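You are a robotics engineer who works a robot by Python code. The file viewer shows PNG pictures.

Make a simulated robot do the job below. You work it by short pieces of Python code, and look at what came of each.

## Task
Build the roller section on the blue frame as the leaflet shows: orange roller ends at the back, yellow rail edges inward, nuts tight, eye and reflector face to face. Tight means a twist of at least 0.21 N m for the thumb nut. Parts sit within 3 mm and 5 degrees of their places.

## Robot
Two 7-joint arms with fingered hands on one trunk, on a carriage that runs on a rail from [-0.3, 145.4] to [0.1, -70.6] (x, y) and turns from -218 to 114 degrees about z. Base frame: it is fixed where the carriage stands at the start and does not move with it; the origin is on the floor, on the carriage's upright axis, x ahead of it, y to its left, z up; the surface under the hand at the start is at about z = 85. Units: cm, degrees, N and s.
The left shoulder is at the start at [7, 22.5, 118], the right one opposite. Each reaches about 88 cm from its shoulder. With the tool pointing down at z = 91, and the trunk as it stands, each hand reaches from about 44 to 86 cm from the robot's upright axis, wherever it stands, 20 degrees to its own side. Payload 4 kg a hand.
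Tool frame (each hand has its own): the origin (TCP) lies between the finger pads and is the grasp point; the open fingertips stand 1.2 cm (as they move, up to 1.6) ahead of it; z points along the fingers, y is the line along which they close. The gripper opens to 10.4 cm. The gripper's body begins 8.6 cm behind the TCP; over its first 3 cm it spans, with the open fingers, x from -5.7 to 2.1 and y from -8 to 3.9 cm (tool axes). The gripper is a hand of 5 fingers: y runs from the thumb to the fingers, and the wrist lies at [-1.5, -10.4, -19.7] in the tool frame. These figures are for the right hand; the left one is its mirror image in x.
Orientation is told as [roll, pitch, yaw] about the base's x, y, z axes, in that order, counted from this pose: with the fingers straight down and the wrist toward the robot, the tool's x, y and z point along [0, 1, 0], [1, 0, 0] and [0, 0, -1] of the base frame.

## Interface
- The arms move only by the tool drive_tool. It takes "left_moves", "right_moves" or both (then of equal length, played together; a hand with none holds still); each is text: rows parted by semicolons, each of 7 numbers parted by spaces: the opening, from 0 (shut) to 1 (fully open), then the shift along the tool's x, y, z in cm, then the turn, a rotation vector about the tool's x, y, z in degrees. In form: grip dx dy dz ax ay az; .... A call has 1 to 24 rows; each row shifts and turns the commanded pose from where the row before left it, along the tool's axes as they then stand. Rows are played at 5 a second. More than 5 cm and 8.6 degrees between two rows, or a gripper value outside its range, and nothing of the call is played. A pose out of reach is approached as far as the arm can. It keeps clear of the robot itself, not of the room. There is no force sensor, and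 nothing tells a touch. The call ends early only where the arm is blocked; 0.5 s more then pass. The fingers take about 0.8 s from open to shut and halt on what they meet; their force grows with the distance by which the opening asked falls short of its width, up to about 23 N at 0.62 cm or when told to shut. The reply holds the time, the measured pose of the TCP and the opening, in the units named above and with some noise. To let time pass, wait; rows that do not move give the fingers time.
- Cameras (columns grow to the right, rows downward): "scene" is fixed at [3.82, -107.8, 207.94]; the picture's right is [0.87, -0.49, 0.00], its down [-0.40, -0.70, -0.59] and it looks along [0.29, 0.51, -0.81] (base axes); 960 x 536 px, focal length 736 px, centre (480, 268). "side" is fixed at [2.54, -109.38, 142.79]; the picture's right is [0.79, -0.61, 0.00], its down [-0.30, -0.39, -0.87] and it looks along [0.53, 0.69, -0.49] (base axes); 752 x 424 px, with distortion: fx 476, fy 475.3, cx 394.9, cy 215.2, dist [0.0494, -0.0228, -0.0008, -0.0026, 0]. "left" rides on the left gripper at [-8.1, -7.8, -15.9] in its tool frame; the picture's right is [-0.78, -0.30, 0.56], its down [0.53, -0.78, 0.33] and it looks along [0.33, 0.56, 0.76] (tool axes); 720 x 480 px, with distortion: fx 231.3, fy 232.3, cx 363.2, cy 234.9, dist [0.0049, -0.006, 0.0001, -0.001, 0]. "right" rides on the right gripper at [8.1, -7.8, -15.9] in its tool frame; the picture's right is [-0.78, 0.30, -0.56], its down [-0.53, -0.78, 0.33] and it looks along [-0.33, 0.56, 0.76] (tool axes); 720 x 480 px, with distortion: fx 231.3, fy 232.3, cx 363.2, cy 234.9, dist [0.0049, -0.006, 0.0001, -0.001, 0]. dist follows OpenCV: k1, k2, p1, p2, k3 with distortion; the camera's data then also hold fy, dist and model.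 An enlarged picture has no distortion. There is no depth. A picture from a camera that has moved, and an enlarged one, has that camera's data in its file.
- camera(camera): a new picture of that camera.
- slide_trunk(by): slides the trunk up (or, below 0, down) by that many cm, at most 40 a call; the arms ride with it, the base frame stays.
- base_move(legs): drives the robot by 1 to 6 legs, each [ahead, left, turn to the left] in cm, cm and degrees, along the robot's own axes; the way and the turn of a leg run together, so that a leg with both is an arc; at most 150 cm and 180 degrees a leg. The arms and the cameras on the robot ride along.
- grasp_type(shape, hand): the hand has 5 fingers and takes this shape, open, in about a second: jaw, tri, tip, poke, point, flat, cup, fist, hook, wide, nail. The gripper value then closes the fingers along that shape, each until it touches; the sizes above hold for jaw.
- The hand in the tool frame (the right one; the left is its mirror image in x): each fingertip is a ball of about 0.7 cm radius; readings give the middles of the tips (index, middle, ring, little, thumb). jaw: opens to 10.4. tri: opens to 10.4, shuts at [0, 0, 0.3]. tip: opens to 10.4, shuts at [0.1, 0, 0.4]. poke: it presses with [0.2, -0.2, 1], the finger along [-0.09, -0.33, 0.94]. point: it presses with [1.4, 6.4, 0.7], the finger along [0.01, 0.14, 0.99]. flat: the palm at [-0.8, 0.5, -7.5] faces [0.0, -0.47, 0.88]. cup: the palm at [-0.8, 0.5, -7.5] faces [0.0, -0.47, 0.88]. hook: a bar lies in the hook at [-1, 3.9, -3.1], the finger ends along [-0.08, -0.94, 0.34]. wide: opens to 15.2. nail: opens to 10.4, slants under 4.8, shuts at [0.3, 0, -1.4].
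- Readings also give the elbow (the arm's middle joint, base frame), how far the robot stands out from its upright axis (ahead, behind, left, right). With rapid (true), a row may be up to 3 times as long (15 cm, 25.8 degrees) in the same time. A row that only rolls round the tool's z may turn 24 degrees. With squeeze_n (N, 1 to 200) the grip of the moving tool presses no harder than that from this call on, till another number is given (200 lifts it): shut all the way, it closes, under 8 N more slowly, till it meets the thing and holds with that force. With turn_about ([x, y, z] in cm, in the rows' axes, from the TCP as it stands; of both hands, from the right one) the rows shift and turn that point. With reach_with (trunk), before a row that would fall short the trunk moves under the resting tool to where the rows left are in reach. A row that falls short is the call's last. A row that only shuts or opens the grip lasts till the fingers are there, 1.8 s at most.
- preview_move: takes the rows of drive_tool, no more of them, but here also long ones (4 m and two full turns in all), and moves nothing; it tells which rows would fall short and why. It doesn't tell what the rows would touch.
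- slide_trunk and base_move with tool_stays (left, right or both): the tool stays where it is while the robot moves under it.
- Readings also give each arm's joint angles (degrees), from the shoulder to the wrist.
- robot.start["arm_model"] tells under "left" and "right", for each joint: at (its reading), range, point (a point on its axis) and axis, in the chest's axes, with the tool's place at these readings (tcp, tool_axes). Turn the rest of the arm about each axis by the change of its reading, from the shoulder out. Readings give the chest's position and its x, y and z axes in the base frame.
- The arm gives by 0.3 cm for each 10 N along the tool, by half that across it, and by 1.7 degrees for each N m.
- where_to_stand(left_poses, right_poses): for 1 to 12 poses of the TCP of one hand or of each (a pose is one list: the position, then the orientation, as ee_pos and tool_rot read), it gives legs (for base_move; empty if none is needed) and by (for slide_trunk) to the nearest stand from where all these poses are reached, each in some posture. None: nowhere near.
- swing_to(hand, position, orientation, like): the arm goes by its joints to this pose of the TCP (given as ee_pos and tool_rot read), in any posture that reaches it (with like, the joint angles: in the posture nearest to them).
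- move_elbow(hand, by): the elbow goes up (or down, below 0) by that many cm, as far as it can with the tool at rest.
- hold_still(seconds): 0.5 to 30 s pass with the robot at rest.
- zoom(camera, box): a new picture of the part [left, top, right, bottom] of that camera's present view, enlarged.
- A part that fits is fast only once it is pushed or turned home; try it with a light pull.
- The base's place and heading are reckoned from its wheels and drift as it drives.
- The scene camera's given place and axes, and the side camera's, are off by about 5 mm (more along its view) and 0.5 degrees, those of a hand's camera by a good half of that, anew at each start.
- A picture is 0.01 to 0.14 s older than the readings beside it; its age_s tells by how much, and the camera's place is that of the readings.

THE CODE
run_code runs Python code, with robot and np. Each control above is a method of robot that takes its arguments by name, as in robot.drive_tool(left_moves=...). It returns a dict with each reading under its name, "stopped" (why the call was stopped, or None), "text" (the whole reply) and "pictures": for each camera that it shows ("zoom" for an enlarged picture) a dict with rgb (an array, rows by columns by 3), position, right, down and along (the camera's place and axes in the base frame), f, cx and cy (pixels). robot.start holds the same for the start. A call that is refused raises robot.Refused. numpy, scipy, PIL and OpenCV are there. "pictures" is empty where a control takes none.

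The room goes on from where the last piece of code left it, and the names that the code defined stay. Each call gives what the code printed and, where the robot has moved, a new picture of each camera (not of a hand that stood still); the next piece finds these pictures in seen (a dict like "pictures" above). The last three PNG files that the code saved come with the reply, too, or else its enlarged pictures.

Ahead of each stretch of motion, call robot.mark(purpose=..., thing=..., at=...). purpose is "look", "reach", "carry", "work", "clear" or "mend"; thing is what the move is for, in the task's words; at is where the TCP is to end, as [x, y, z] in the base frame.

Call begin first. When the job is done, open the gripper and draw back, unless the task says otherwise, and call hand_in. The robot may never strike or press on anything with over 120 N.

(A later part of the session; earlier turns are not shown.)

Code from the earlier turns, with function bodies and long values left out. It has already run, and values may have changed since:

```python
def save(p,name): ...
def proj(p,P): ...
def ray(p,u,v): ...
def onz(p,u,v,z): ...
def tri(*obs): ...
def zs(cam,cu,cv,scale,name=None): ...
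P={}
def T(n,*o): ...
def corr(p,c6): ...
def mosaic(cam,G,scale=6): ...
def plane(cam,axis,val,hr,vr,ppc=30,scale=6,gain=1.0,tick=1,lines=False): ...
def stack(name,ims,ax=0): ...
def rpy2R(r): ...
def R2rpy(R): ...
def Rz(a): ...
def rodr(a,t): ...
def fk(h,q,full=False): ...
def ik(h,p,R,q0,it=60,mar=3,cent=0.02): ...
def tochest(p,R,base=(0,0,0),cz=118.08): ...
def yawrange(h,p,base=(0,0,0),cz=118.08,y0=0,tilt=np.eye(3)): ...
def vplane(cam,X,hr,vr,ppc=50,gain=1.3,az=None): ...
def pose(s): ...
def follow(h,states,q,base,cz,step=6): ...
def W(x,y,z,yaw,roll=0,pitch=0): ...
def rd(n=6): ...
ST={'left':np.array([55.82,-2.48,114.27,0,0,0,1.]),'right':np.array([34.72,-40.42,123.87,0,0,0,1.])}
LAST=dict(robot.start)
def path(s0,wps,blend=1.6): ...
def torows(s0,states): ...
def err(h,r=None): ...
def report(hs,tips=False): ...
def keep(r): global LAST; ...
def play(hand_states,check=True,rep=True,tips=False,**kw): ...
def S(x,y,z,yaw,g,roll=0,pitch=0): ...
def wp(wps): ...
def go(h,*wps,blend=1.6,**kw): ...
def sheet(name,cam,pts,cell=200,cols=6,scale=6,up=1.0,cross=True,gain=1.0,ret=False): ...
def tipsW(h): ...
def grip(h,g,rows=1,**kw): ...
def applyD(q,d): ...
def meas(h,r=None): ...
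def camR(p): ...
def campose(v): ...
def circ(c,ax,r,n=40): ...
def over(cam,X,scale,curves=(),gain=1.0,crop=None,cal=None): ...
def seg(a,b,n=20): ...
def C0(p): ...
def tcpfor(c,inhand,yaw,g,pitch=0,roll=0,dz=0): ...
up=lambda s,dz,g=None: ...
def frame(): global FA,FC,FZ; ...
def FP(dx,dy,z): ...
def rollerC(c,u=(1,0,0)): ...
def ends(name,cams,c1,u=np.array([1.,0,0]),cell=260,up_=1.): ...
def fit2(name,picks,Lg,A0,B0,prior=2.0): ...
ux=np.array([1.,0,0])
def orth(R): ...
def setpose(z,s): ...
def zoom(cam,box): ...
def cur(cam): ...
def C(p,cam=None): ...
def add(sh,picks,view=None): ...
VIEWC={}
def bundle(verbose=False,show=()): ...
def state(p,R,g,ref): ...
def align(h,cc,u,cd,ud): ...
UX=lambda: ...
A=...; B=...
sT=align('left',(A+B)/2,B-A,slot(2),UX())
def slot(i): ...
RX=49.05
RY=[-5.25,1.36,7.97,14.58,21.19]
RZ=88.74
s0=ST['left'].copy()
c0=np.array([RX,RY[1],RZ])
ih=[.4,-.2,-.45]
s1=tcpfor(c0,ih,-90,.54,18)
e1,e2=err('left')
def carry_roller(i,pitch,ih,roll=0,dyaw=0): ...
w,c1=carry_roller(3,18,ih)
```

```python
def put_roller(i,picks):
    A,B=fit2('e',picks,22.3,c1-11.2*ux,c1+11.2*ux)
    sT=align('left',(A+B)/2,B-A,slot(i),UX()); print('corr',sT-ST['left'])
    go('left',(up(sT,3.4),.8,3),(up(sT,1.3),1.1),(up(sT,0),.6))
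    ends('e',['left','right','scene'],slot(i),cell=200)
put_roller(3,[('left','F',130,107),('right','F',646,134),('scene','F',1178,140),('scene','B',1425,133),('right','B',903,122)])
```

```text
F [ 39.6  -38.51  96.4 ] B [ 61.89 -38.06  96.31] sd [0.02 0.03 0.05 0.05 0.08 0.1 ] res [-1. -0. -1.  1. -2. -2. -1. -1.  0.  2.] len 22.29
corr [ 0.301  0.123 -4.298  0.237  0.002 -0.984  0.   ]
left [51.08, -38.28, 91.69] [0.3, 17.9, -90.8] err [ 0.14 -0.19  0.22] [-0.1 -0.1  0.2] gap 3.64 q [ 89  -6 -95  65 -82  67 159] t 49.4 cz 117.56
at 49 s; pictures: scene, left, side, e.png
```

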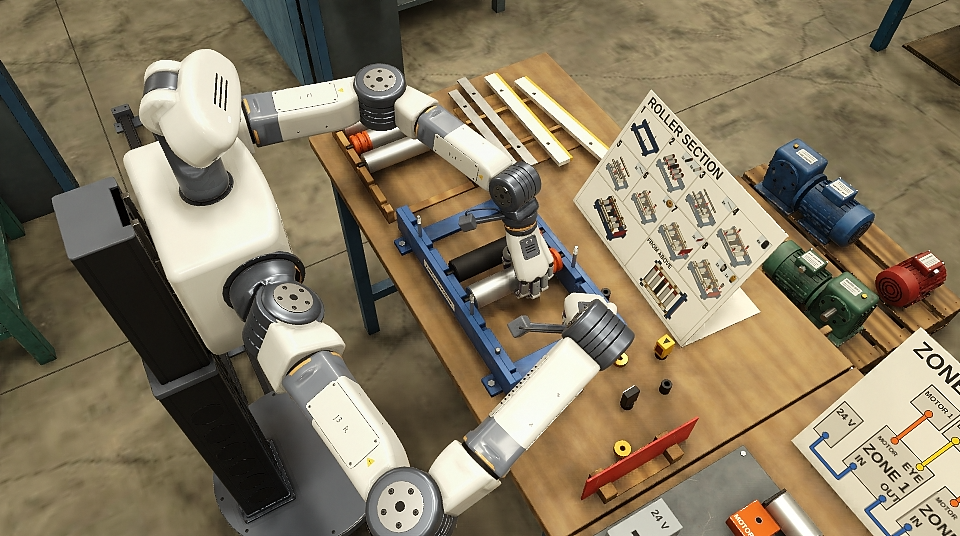

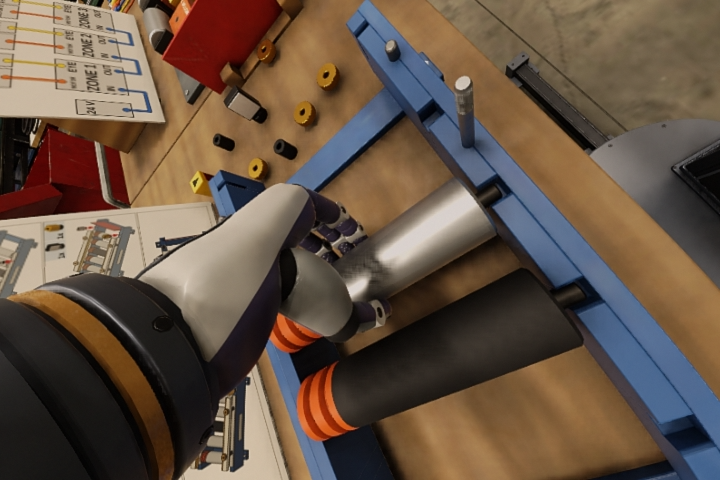

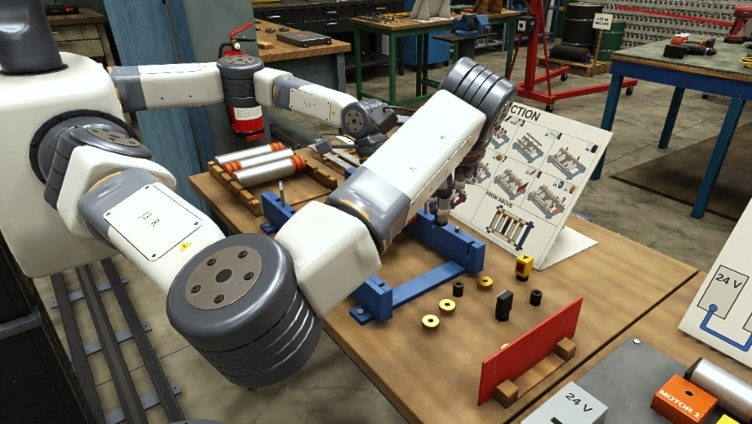

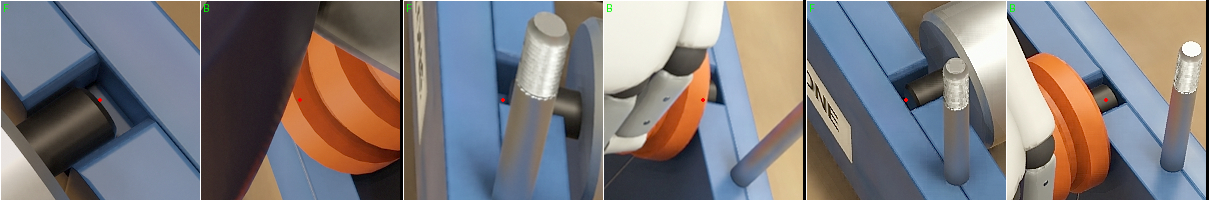

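```python
print(LAST['right_ee_pos'])
def next_roller(k,yaw,pitch,ih,via=None):
    global c0
    robot.mark(purpose='clear',thing='silver roller',at=list(up(ST['left'],6)[:3]))
    grip('left',.56,rep=False); s0=ST['left'].copy()
    c0=np.array([RX,RY[k],RZ]); s1=tcpfor(c0,ih,yaw,.54,pitch)
    robot.mark(purpose='reach',thing='silver roller',at=list(s1[:3]))
    go('left',(up(s0,4),2),(up(s0,7),3),*(via or []),(S(s1[0],s1[1]-3,98,yaw,.54,0,pitch),4.5,8),(up(s1,5.5),3),(s1,1.8),tips=True)
    e1,e2=err('left')
    if abs(e1).max()<.35: grip('left',0,tips=True)
next_roller(2,-90,18,ih)
ih2=[.1,-.1,-.45]
w,c1=carry_roller(4,18,ih2,dyaw=-.9)
pp=path(ST['left'],wp(w)); print(len(pp),robot.preview_move(left_moves='; '.join(torows(ST['left'],pp[1::2]+[up(pp[-1],-4.3)])))['text'])
```

```text
[46.1, -63.36, 108.13]
left [48.81, 8.0, 88.21] [-0.2, 18.0, -90.0] err [ 0.16  0.08 -0.04] [0.  0.2 0.1] gap 5.71 q [ 84  62 -94 101 -79  70 125] t 54.8 cz 117.4
   tips [[-0.59, 3.48, 0.35], [1.12, 3.63, 0.44], [2.74, 3.56, 0.04], [4.17, 3.72, -1.14], [-0.07, -3.64, 0.31]]
left [48.79, 7.99, 88.2] [-0.2, 18.0, -90.3] err [ 0.14  0.07 -0.05] [ 0.   0.2 -0.2] gap 3.81 q [ 84  62 -94 101 -79  70 125] t 56.3 cz 117.4
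   tips [[-0.51, 2.69, 0.41], [1.23, 2.83, 0.38], [2.76, 2.72, 0.04], [4.21, 2.51, -1.2], [0.0, -2.9, 0.3]]
20 every row is in reach
left fingertips at the last pose, as now bent (base frame): [[50.4, -47.8, 90.3], [52.2, -47.8, 90.3], [53.8, -48.1, 90.7], [55.2, -48.2, 91.9], [51.1, -42.5, 92.1]]
at 56 s; pictures: scene, left, side
```

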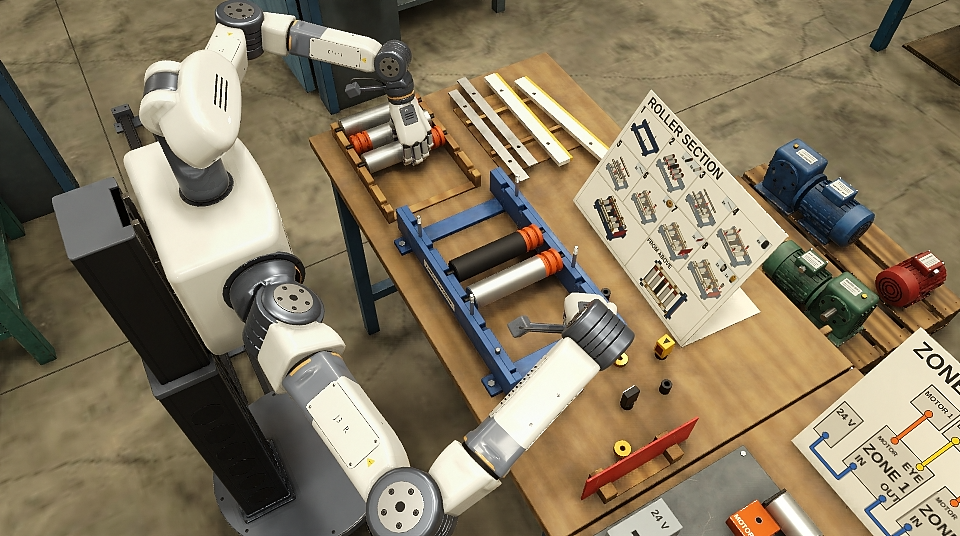

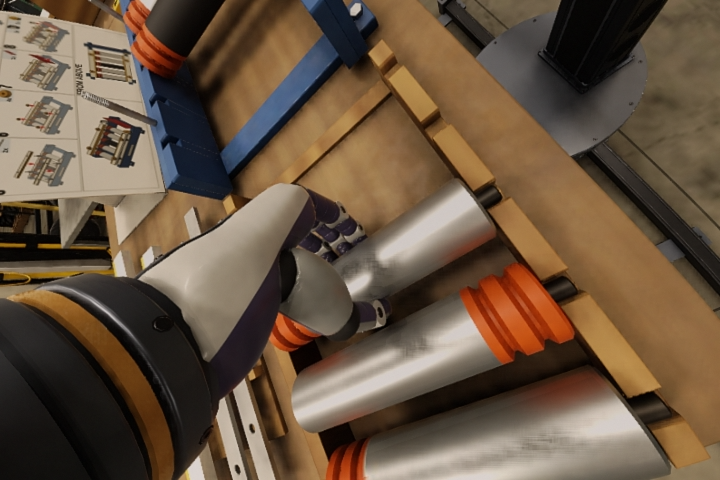

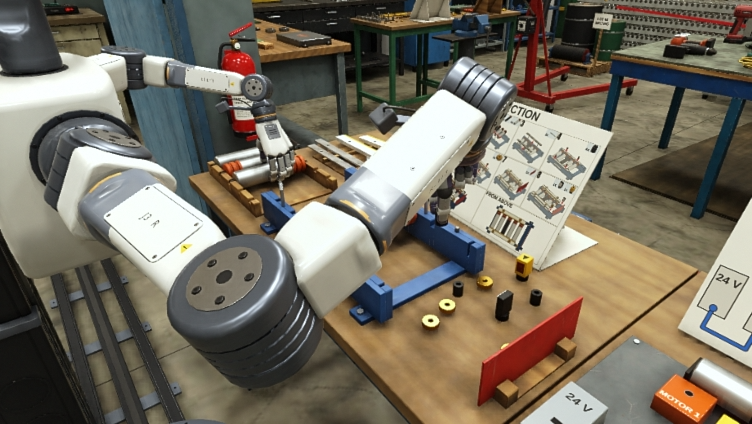

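```python
w,c1=carry_roller(4,18,[.25,-.1,-.45],dyaw=-.9); go('left',*w,tips=True); ends('e',['left','right','scene'],c1)
```

```text
left [50.87, -45.06, 95.79] [0.0, 17.9, -90.8] err [ 0.07  0.25 -0.01] [-0.1  0.   0.1] gap 3.64 q [ 92 -20 -93  48 -78  71 155] t 60.8 cz 117.61
   tips [[-0.51, 2.69, 0.41], [1.02, 2.7, 0.39], [2.71, 2.77, 0.0], [4.08, 2.39, -1.26], [0.0, -2.9, 0.3]]
at 61 s; pictures: scene, left, side, e.png
```

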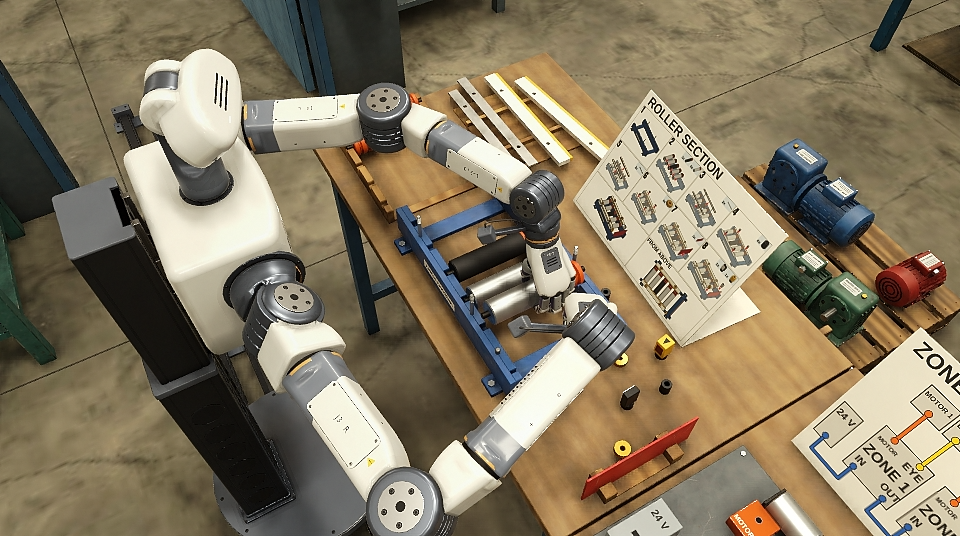

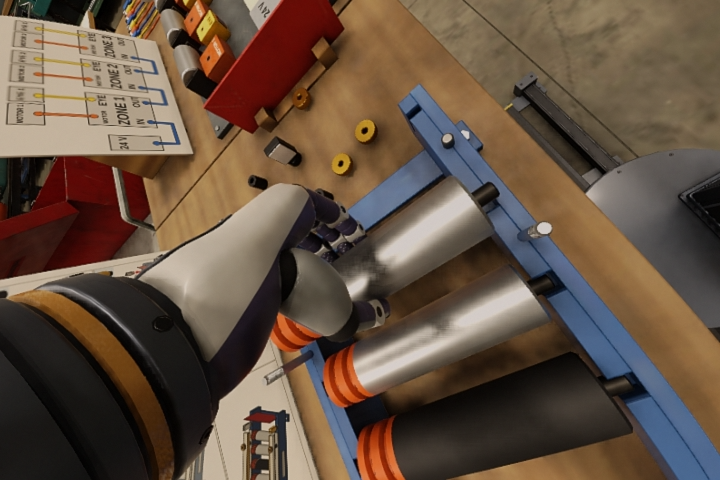

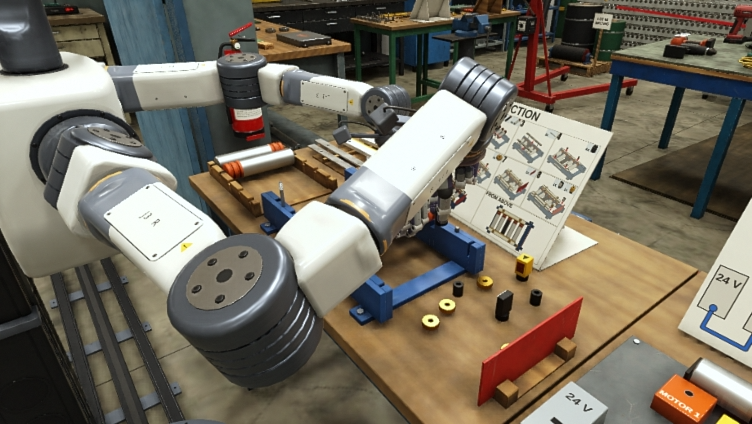

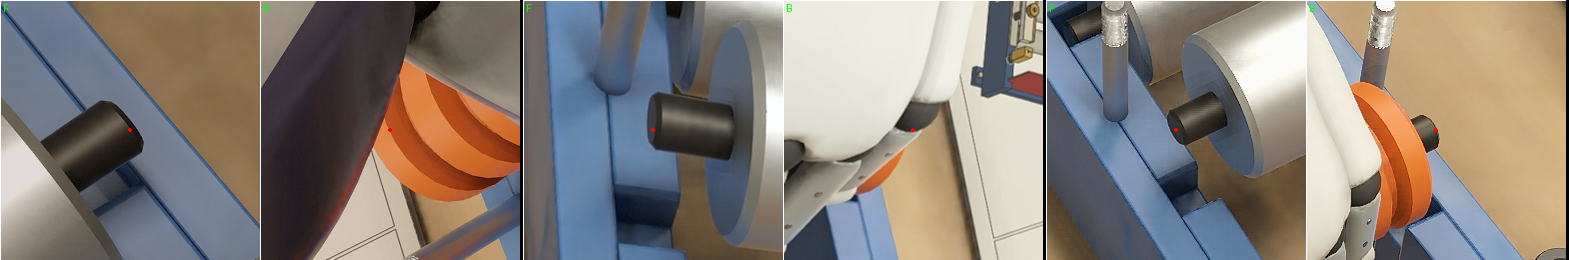

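```python
def put_roller(i,picks,prior=2.):
    A,B=fit2('e',picks,22.3,c1-11.2*ux,c1+11.2*ux,prior)
    sT=align('left',(A+B)/2,B-A,slot(i),UX()); print('corr',sT-ST['left'])
    go('left',(up(sT,3.4),.8,3),(up(sT,1.3),1.1),(up(sT,0),.6))
    ends('e',['left','right','scene'],slot(i),cell=200)
put_roller(4,[('left','F',127,123),('right','F',654,120),('scene','F',1177,127),('scene','B',1429,130)],.3)
```

```text
F [ 39.8  -45.41  96.6 ] B [ 62.1  -45.26  96.27] sd [0.02 0.03 0.06 0.05 0.09 0.14] res [ 2. -0.  2.  3. -0. -2.  0.  0.] len 22.30
corr [ 0.11  -0.018 -4.384  0.891  0.015 -0.029  0.   ]
left [51.02, -45.36, 91.64] [0.9, 17.7, -91.1] err [ 0.11 -0.04  0.23] [-0.3 -0.  -0.2] gap 3.61 q [ 88 -21 -96  47 -80  67 154] t 62.5 cz 117.63
at 62 s; pictures: scene, left, side, e.png
```

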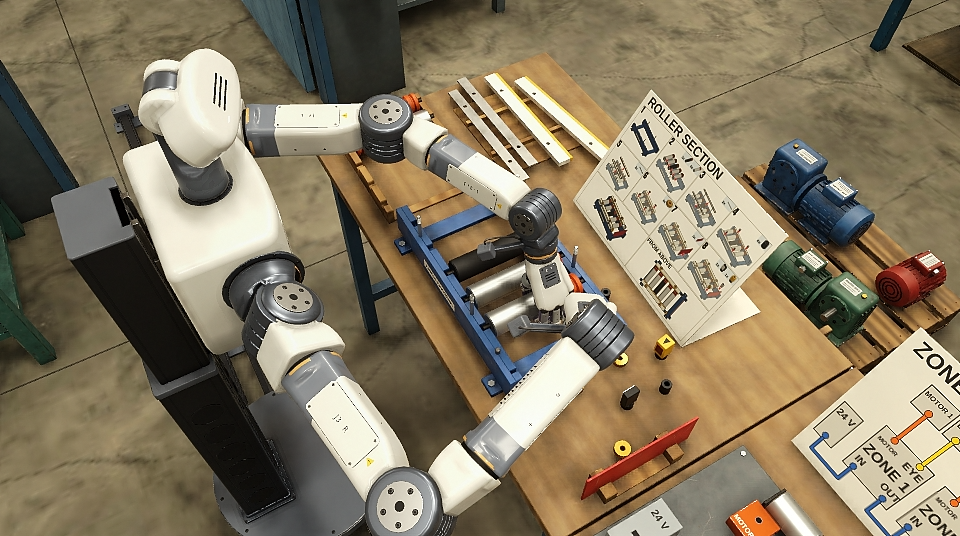

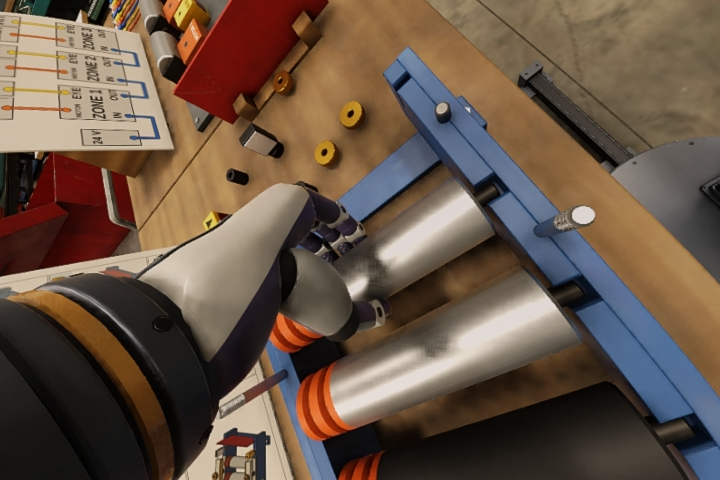

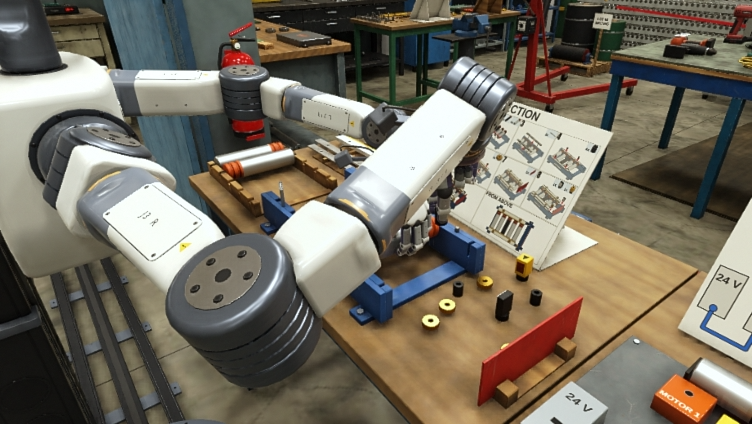

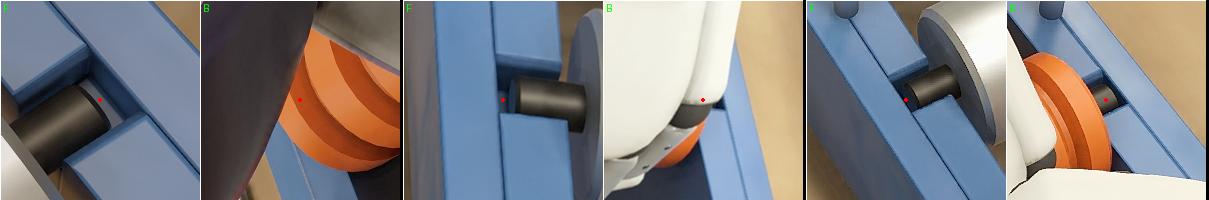

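```python
def pv(h,*states):
    """preview through the given key states (subdivided)"""
    ss=[];s0=ST[h]
    per=max(1,24//len(states))
    for s in states:
        ss+= [s0+(s-s0)*k/per for k in range(1,per+1)]; s0=s
    t=robot.preview_move(**{h+'_moves':'; '.join(torows(ST[h],ss))})['text'].split('\n')[0]; return 'per %d: '%per+t[:330]
s0=up(ST['left'],7); c4=np.array([RX,RY[3],RZ])
a=tcpfor(c4,[.4,-.2,-.45],-90,.5,18); b=tcpfor(slot(1),[.4,-.2,-.45],-270,.5,18)
print('A',pv('left',s0,up(a,10),a,up(a,14),up(b,11),b))
a2=tcpfor(c4,[.4,.2,-.45],90,.5,-18); b2=tcpfor(slot(1),[.4,.2,-.45],-90,.5,-18)
print('B',pv('left',s0,up(a2,10),a2))
a3=tcpfor(c4,[.4,.2,-.45],-270,.5,-18)
print('C',pv('left',s0,up(a3,10),a3))
b4=tcpfor(slot(1),[.4,-.2,-.45],90,.5,18)
print('D',pv('left',s0,up(a,10),a,up(a,14),up(b4,11),b4))
q=np.array(LAST['left_joint angles']); BASE=(0,-21.35,0)
for nm,ss in[('A',[s0,up(a,10),a,up(a,14),up(b,11),b]),('B',[s0,up(a2,10),a2]),('C',[s0,up(a3,10),a3])]:
    print(nm,[(float(o[0]),o[1].astype(int).tolist()) for o in follow('left',[ST['left'][:6]]+[s[:6] for s in ss],q,BASE,117.6)])
```

```text
A per 4: every row is in reach
B per 8: left hand would fall short: row 10, 11, 12, 13, 14, 15, 16, 17, 18, 19, 20, 21, 22, 23, 24 (row 10: joint 3, 7 at its end (1 is at the shoulder); short by 1.3 cm and 4.0 degrees; another posture of the arm reaches the last pose; with reach_with the robot looks for a place from which the rows are in reach)
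C per 8: every row is in reach
D per 4: left hand would fall short: row 18, 19, 20, 21, 22, 23, 24 (row 18: joint 3, 7 at its end (1 is at the shoulder); short by 9.3 cm and 44.0 degrees; another posture of the arm reaches the last pose; with reach_with the robot looks for a place from which the rows are in reach)
A [(0.2, [94, -20, -90, 48, -80, 73, 156]), (0.0, [97, 69, -94, 98, -71, 83, 118]), (0.0, [86, 68, -97, 96, -75, 71, 114]), (0.0, [98, 68, -89, 97, -70, 89, 120]), (0.0, [113, 4, -108, 83, -71, 96, -17]), (0.0, [103, 3, -114, 84, -79, 88, -14])]
B [(0.2, [94, -20, -90, 48, -80, 73, 156]), (15.3, [115, 41, -129, 110, 75, -112, 151]), (0.0, [100, 39, -129, 105, 67, -107, 157])]
C [(0.2, [94, -20, -90, 48, -80, 73, 156]), (0.0, [121, 37, -138, 110, -100, 105, -28]), (0.0, [105, 36, -136, 105, -109, 102, -21])]
at 62 s; pictures: scene, side
```

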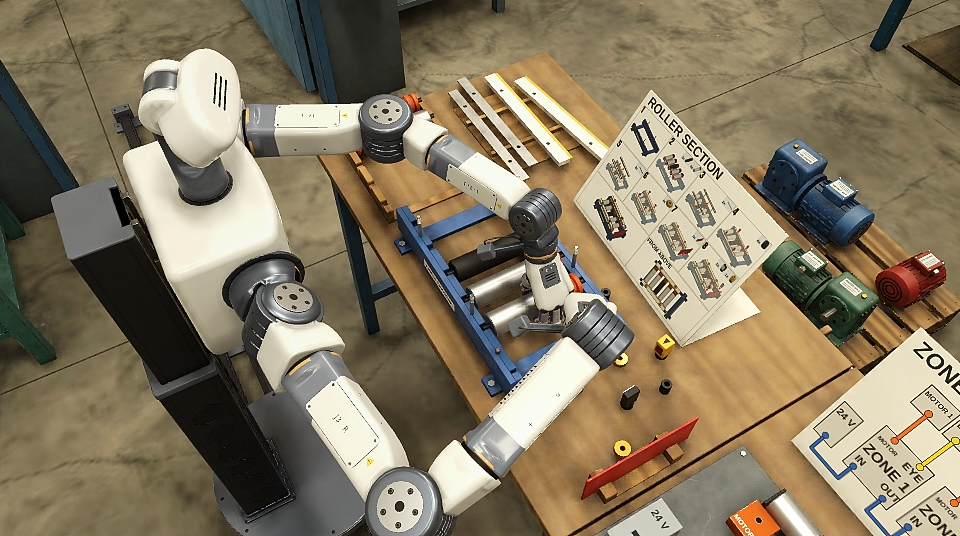

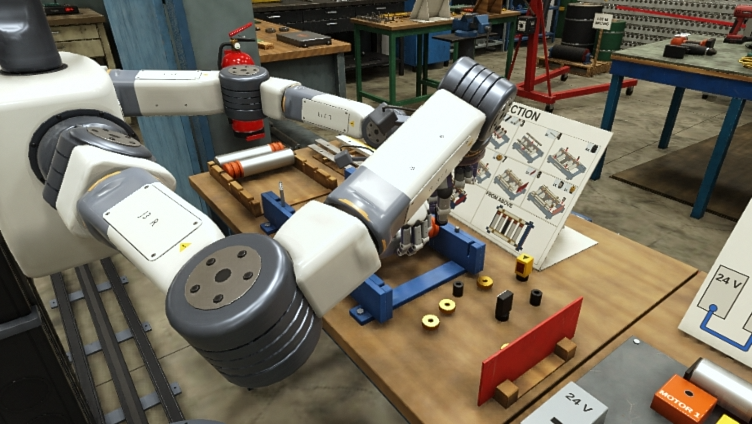

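```python
next_roller(3,-90,18,ih)
if 3.3<LAST['left_finger_gap']<4.4:
    s0=ST['left'].copy(); sh=tcpfor(slot(1),[.25,-.1,-.45],-270.9,0,18,dz=4.2); c1=slot(1)+[0,0,4.2]
    robot.mark(purpose='carry',thing='silver roller',at=list(up(sh,-4.2)[:3]))
    go('left',(up(s0,2),1.2),(up(s0,7),3.5),(S(49,10,102,-125,0,0,18),4,8),(S(50.5,-14,103,-245,0,0,18),4,8),(up(sh,6),4,8),(sh,2.5),tips=True)
    ends('e',['left','right','scene'],c1)
```

```text
left [48.68, 14.45, 88.18] [0.0, 18.0, -90.1] err [ 0.03 -0.08 -0.07] [ 0.  -0.  -0.1] gap 5.69 q [ 86  68 -96  96 -75  71 114] t 68.4 cz 117.42
   tips [[-0.57, 3.5, 0.4], [1.13, 3.52, 0.39], [2.75, 3.64, 0.04], [4.24, 3.76, -1.23], [-0.02, -3.56, 0.35]]
left [48.69, 14.46, 88.18] [0.0, 18.0, -90.2] err [ 0.04 -0.07 -0.07] [ 0.   0.  -0.2] gap 4.04 q [ 86  68 -96  96 -75  71 114] t 69.6 cz 117.42
   tips [[-0.65, 2.59, 0.4], [1.04, 2.66, 0.37], [2.81, 2.76, 0.06], [4.2, 2.47, -1.2], [0.1, -2.99, 0.37]]
left [51.53, -23.85, 95.7] [-0.1, 18.0, 89.0] err [ 0.26 -0.02 -0.1 ] [-0.  -0.1 -0.1] gap 3.45 q [ 103    5 -107   85  -80   95  -15] t 76.7 cz 117.59
   tips [[-0.58, 2.51, 0.36], [1.12, 2.52, 0.33], [2.7, 2.56, 0.01], [4.21, 2.33, -1.26], [0.13, -3.08, 0.31]]
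at 77 s; pictures: scene, left, side, e.png
```

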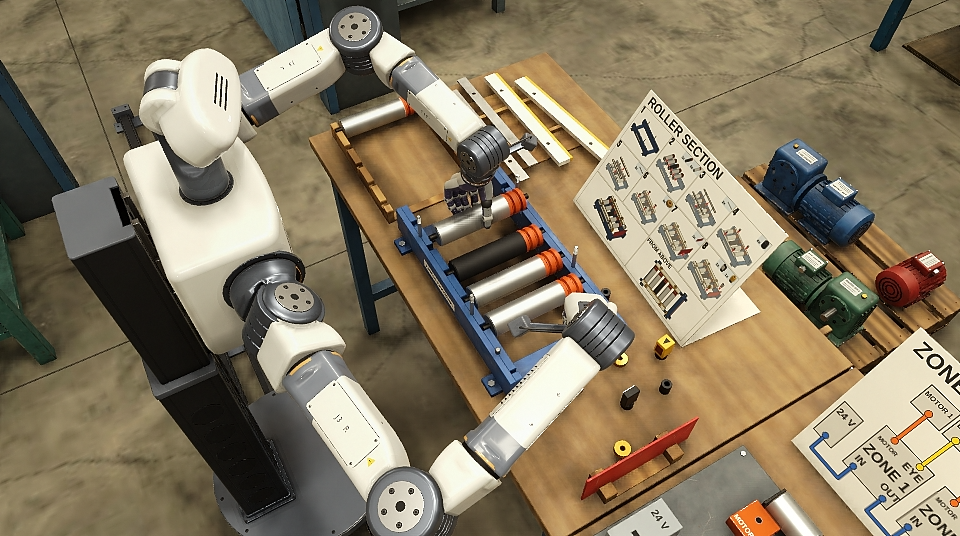

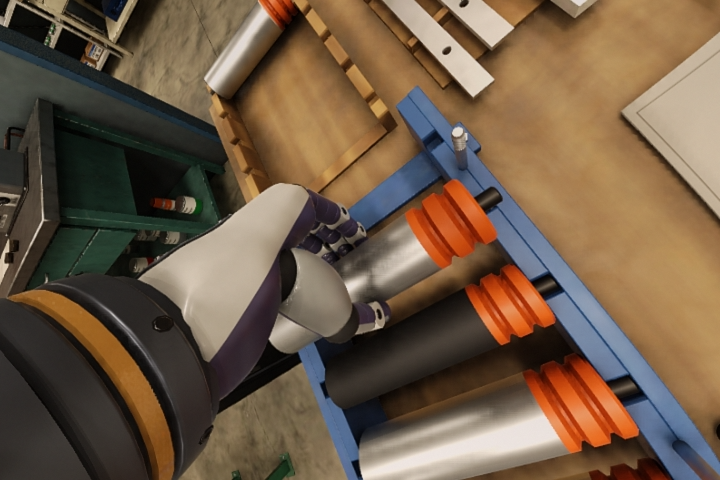

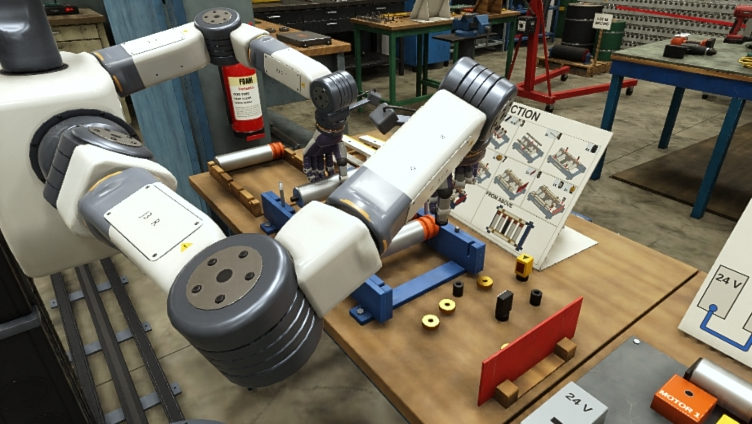

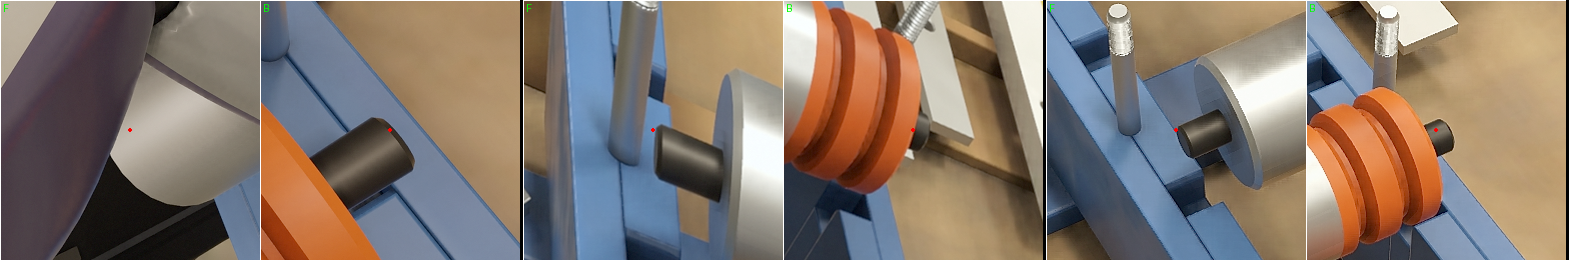

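```python
put_roller(1,[('left','B',397,140),('right','F',661,148),('scene','F',1187,141),('scene','B',1444,135),('right','B',920,132)])
```

```text
F [ 39.92 -24.33  96.24] B [ 62.24 -24.07  96.43] sd [0.04 0.15 0.13 0.03 0.04 0.07] res [ 3.  1. -0.  1.  1. -1. -4. -3. -3.  0.] len 22.32
corr [-0.064  0.413 -4.285  0.513  0.01  -0.418  0.   ]
left [51.36, -23.51, 91.53] [0.6, 18.1, 88.7] err [ 0.16 -0.09  0.02] [-0.1  0.1 -0. ] gap 3.43 q [  99    5 -109   85  -83   92  -15] t 78.3 cz 117.59
at 78 s; pictures: scene, left, side, e.png
```

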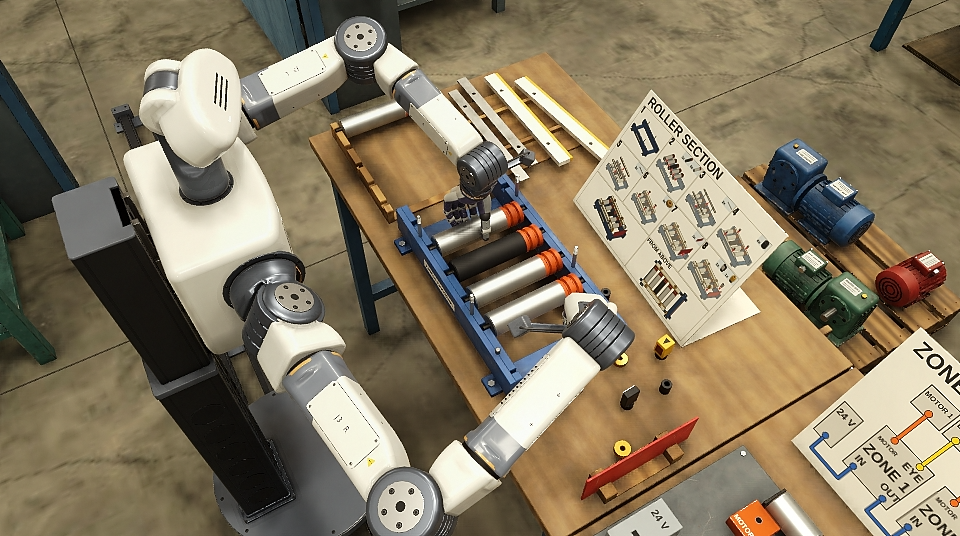

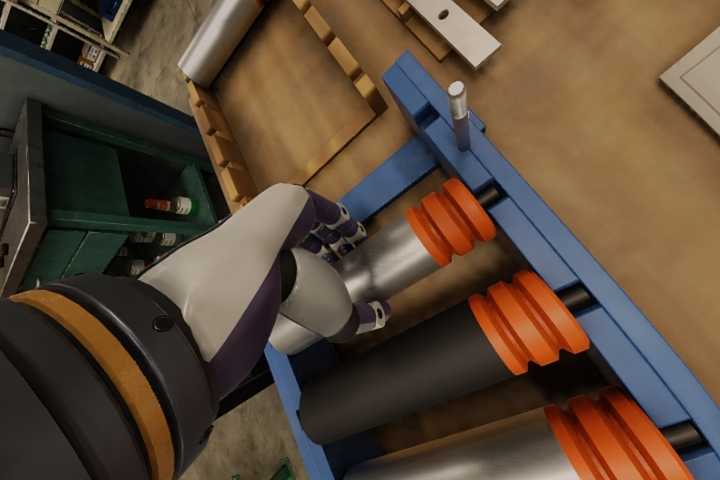

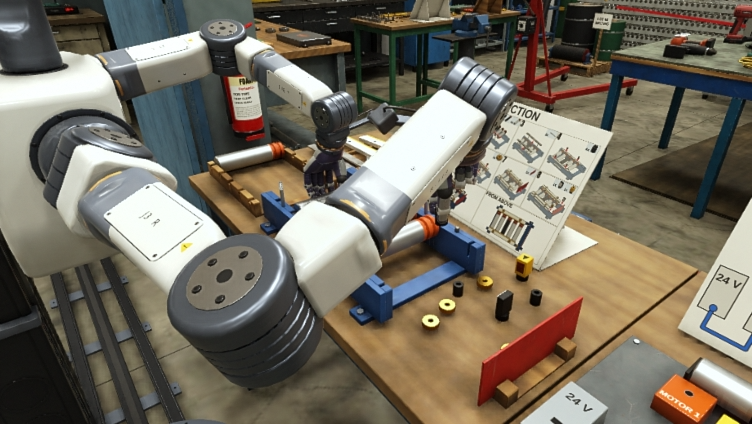

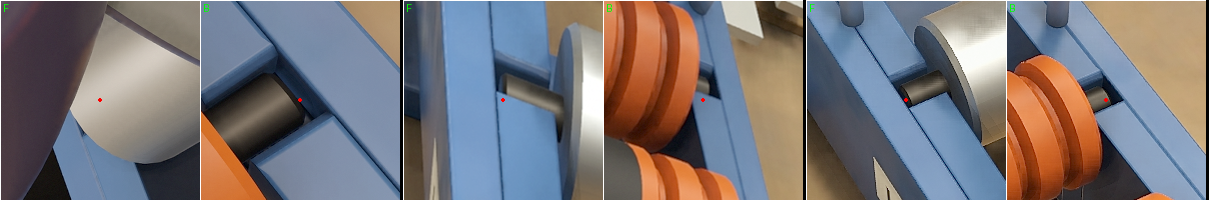

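```python
next_roller(4,-270,18,ih)
if 3.3<LAST['left_finger_gap']<4.4:
    s0=ST['left'].copy(); sh=tcpfor(slot(0),[.3,-.2,-.45],-271,0,18,dz=4.2); c1=slot(0)+[0,0,4.2]
    robot.mark(purpose='carry',thing='silver roller',at=list(up(sh,-4.2)[:3]))
    a=up(s0,9.5); a[1]-=4; b=up(sh,1.8); b[1]+=4
    go('left',(up(s0,2),1.2),(up(s0,6),3.5),(a,4),(b,4.5),(sh,2),tips=True)
    ends('e',['left','right','scene'],c1)
```

```text
left [49.6, 21.19, 88.26] [-0.2, 17.8, 89.9] err [ 0.15 -0.05  0.01] [ 0.2 -0.2 -0. ] gap 5.71 q [ 106   68 -122  102 -104   82  -54] t 83.6 cz 117.25
   tips [[-0.67, 3.59, 0.43], [1.06, 3.52, 0.41], [2.83, 3.63, -0.06], [4.2, 3.89, -1.17], [-0.05, -3.65, 0.31]]
left [49.63, 21.19, 88.09] [-0.1, 18.0, 89.6] err [ 0.18 -0.05 -0.16] [-0.  -0.1 -0.4] gap 3.61 q [ 106   68 -122  102 -104   82  -54] t 85.6 cz 117.25
   tips [[-0.61, 2.64, 0.39], [1.17, 2.62, 0.38], [2.65, 2.67, 0.01], [4.18, 2.49, -1.21], [-0.06, -2.95, 0.29]]
left [51.38, -16.62, 95.83] [-0.2, 18.0, 89.1] err [ 0.07 -0.07  0.07] [-0.  -0.2  0.2] gap 3.59 q [ 104   17 -108   94  -83   94  -16] t 89.3 cz 117.5
   tips [[-0.62, 2.72, 0.42], [1.13, 2.71, 0.49], [2.81, 2.73, -0.03], [4.18, 2.49, -1.21], [-0.14, -2.84, 0.29]]
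at 89 s; pictures: scene, left, side, e.png
```

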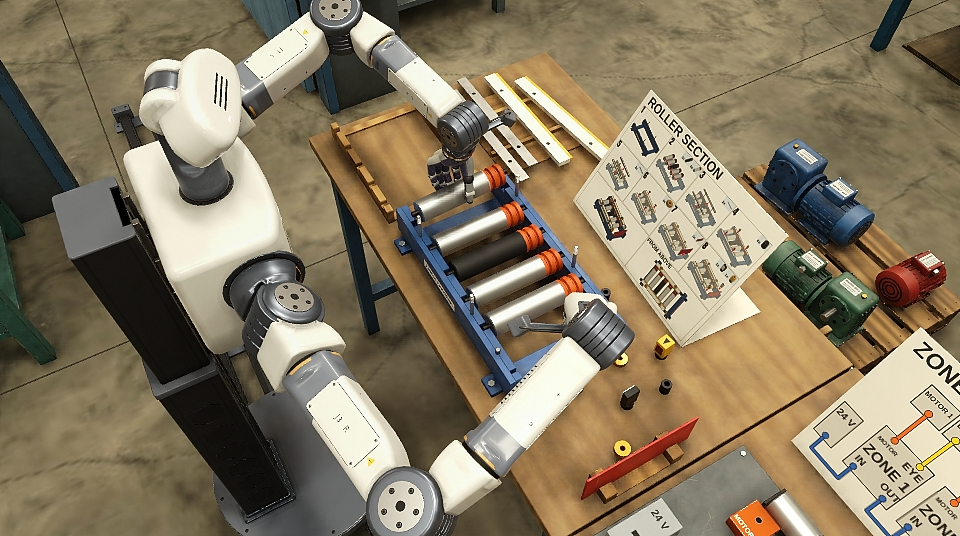

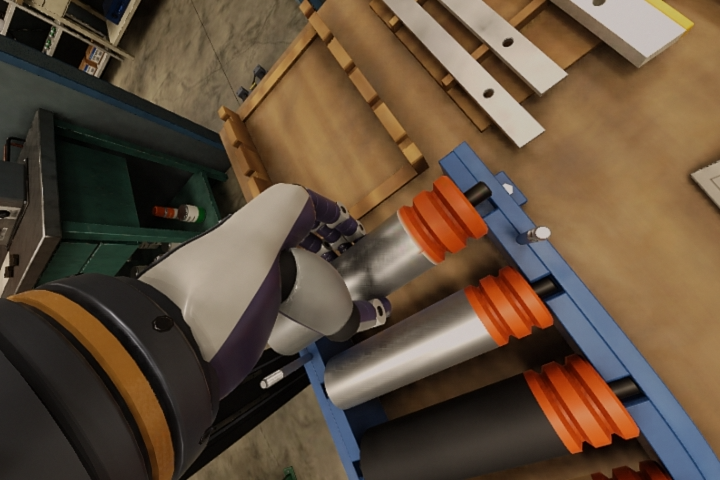

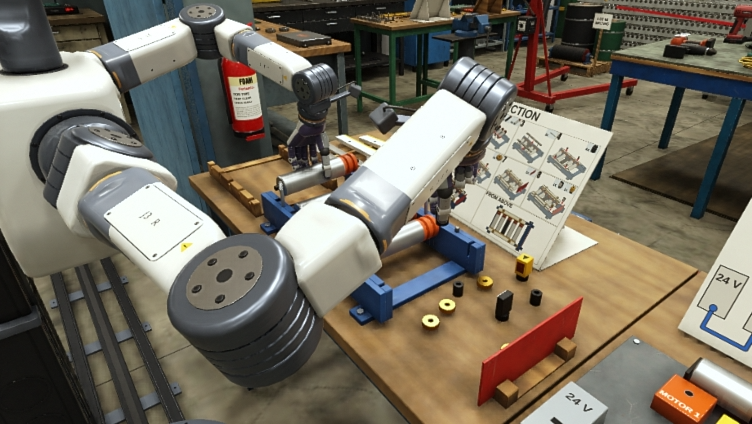

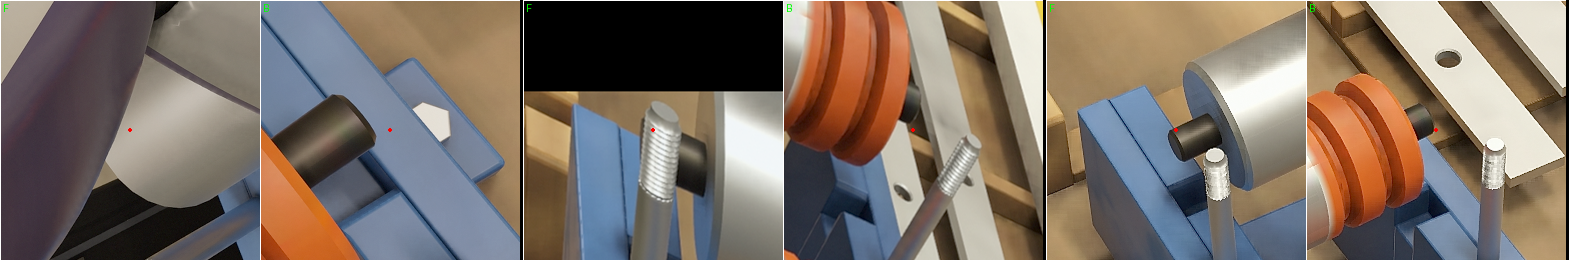

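```python
sheet('v9','left',['sFL','sBL','b1a','b2a','r1a'])
put_roller(0,[('left','B',359,117),('right','F',648,146),('scene','F',1177,146),('scene','B',1424,119),('right','B',910,103)])
s0=up(ST['left'],7)
for yaw in(-360,-180):
    print(yaw,'b1 back',pv('left',s0,S(69.2,4.5,96,yaw,.4),S(69.2,4.5,87.6,yaw,.4),S(69.2,4.5,101,yaw,.4),S(62.4,-31,101,yaw,.4),S(62.4,-31,94,yaw,.4)))
    print(yaw,'b2 front',pv('left',s0,S(73.4,7.5,96,yaw,.4),S(73.4,7.5,87.6,yaw,.4),S(73.4,7.5,101,yaw,.4),S(39.6,-31,101,yaw,.4),S(39.6,-31,94,yaw,.4)))
print('b1 front turn',pv('left',s0,S(69.2,4.5,96,-360,.4),S(69.2,4.5,87.6,-360,.4),S(69.2,4.5,101,-360,.4),S(39.6,-31,101,-180,.4),S(39.6,-31,94,-180,.4)))
```

```text
F [ 39.62 -17.03  96.04] B [ 61.91 -16.2   96.77] sd [0.03 0.15 0.12 0.03 0.04 0.07] res [ 0.  1. -1.  1.  1. -2. -2. -3.  0.  2.] len 22.32
corr [ 0.227  0.001 -4.368  1.984  0.059 -1.428  0.   ]
left [51.82, -16.51, 91.46] [2.0, 18.1, 87.5] err [0.28 0.04 0.06] [-0.   0.  -0.1] gap 3.54 q [ 101   16 -110   92  -84   91  -20] t 91.1 cz 117.37
-360 b1 back per 4: every row is in reach
-360 b2 front per 4: every row is in reach
-180 b1 back per 4: left hand would fall short: row 8, 9, 10, 11, 12, 13, 14, 15, 16, 17, 18, 19, 20, 21, 22, 23, 24 (row 8: joint 3, 6 at its end (1 is at the shoulder); short by 6.5 cm and 22.0 degrees; no clear posture reaches the last pose from here; with reach_with the robot looks for a place from which the rows are in reach)
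-180 b2 front per 4: left hand would fall short: row 7, 8, 9, 10, 11, 12, 13, 14, 15, 16, 17, 18 (row 7: joint 6 at its end (1 is at the shoulder); short by 2.6 cm and 8.0 degrees; another posture of the arm reaches the last pose; with reach_with the robot looks for a place from which the rows are in reach)
b1 front turn per 4: every row is in reach
at 91 s; pictures: scene, left, side, v9.png, e.png
```

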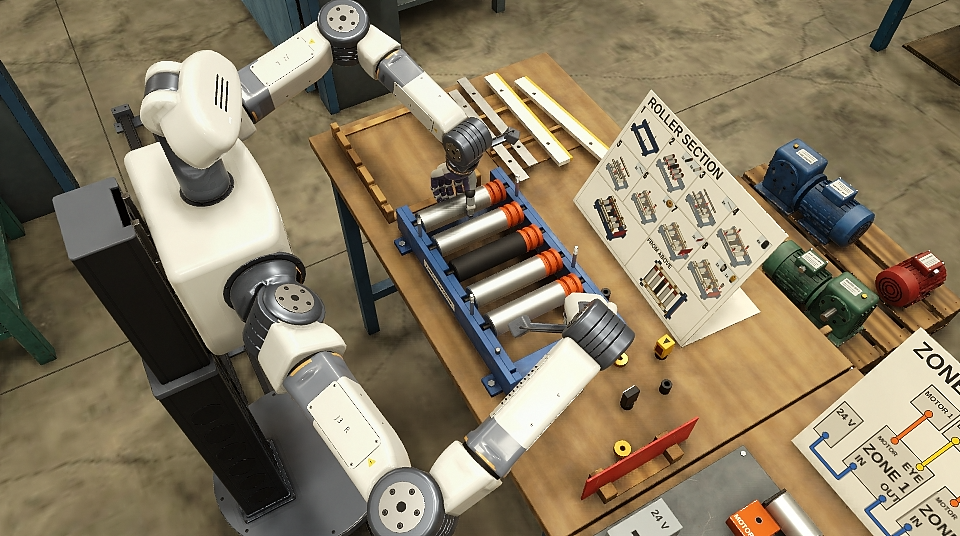

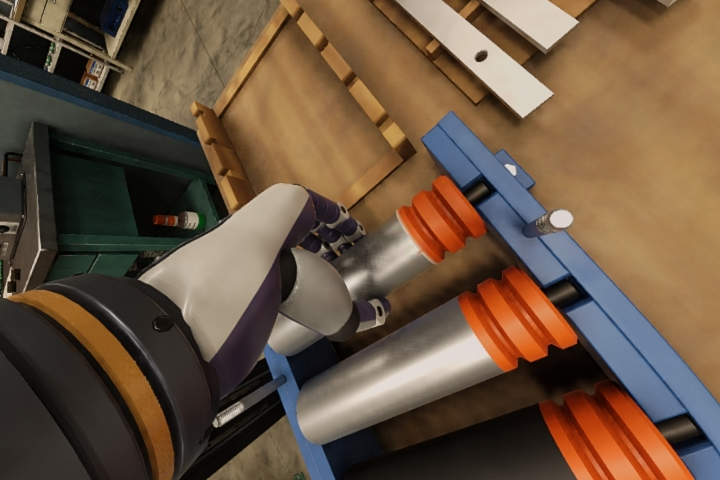

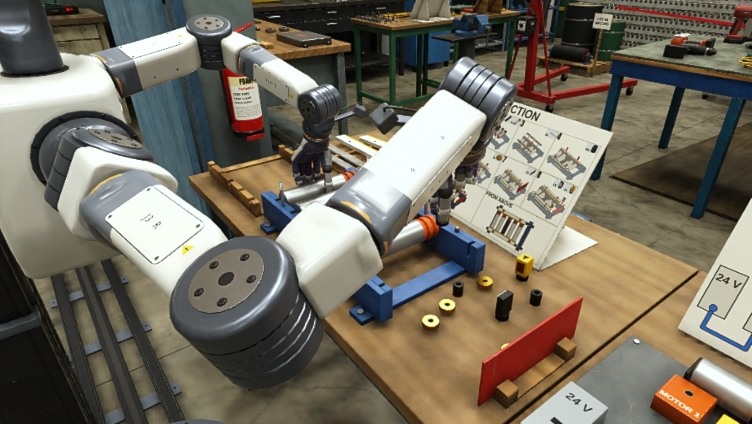

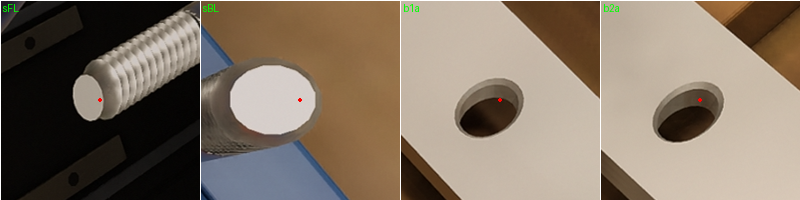

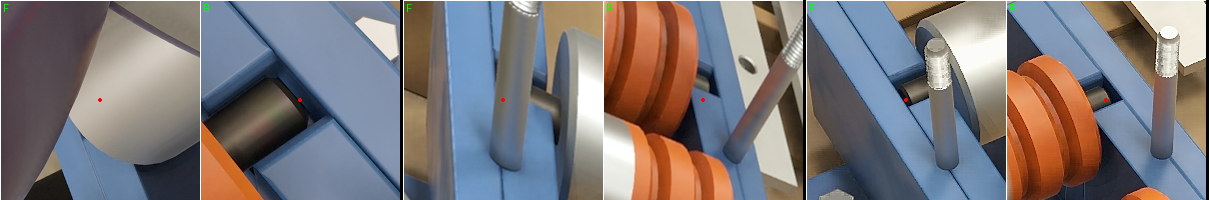

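```python
add('v9',dict(sFL=(88,97),sBL=(272,100),b1a=(489,108),b2a=(688,111)))
bundle(show=['b1a','b1b','b2a','b2b']); print({k:v.round(2) for k,v in VIEWC.items() if k in('v6','v8','v9')})
robot.mark(purpose='clear',thing='silver roller',at=list(up(ST['left'],6)[:3]))
grip('left',.56,rep=False); s0=ST['left'].copy()
def barpose(a,b): c=(P[a]+P[b])/2; v=P[b]-P[a]; return c,np.degrees(np.arctan2(v[1],v[0]))-90
c0,ya=barpose('b1a','b1b'); s1=tcpfor(c0,[.4,.1,0],-360+ya,.29); print(s1)
robot.mark(purpose='reach',thing='keeper bar',at=list(s1[:3]))
go('left',(up(s0,4),2),(up(s0,7.5),3),(S(60,-3,100,-320,.4,0,8),4,8),(up(s1,7),4,8),(up(s1,2.5),2),tips=True)
sheet('v10','left',['sBL','sBR','b1a','b2a','r1a','r2a','r1b','r2b'],cols=8,up=.8)
```

```text
rms px 0.62 worst [('v1', 'sFL', array([ 0.2, -2.4])), ('v8', 'pF', array([-1.8,  1.4])), ('s2', 'boltFR', array([-0.5,  1.9]))] dD [-0.03  -0.007  0.015] Ol [ 0.073 -0.025  0.005]
{'left': array([ 0.03,  0.4 ,  0.21, -0.19, -0.14,  0.21]), 'right': array([-0.1 ,  0.15, -0.11, -0.08,  0.12,  0.  ])}
frame [ 51.016 -31.01   98.554] 0.03
b1a [69.177 -6.426 87.328]
b1b [69.169 15.182 87.326]
b2a [73.372 -3.326 87.332]
b2b [73.359 18.284 87.331]
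{'v6': array([-0.02,  0.  ,  0.04, -0.1 , -0.09, -0.04]), 'v8': array([-0.03,  0.01,  0.  , -0.04, -0.14,  0.02]), 'v9': array([ 0.04, -0.01, -0.03,  0.07,  0.05, -0.05])}
[  69.073    3.978   87.327    0.       0.    -359.978    0.29 ]
left [69.32, 4.06, 89.76] [-0.2, -0.2, 0.2] err [ 0.25  0.08 -0.07] [-0.2 -0.2  0.2] gap 3.13 q [  98   41 -117   82 -113   43 -123] t 97.1 cz 118.0
   tips [[-0.65, 2.15, 0.42], [1.03, 2.19, 0.42], [2.76, 2.35, -0.01], [4.18, 2.42, -1.18], [-0.05, -2.33, 0.35]]
at 97 s; pictures: scene, left, side, v10.png
```

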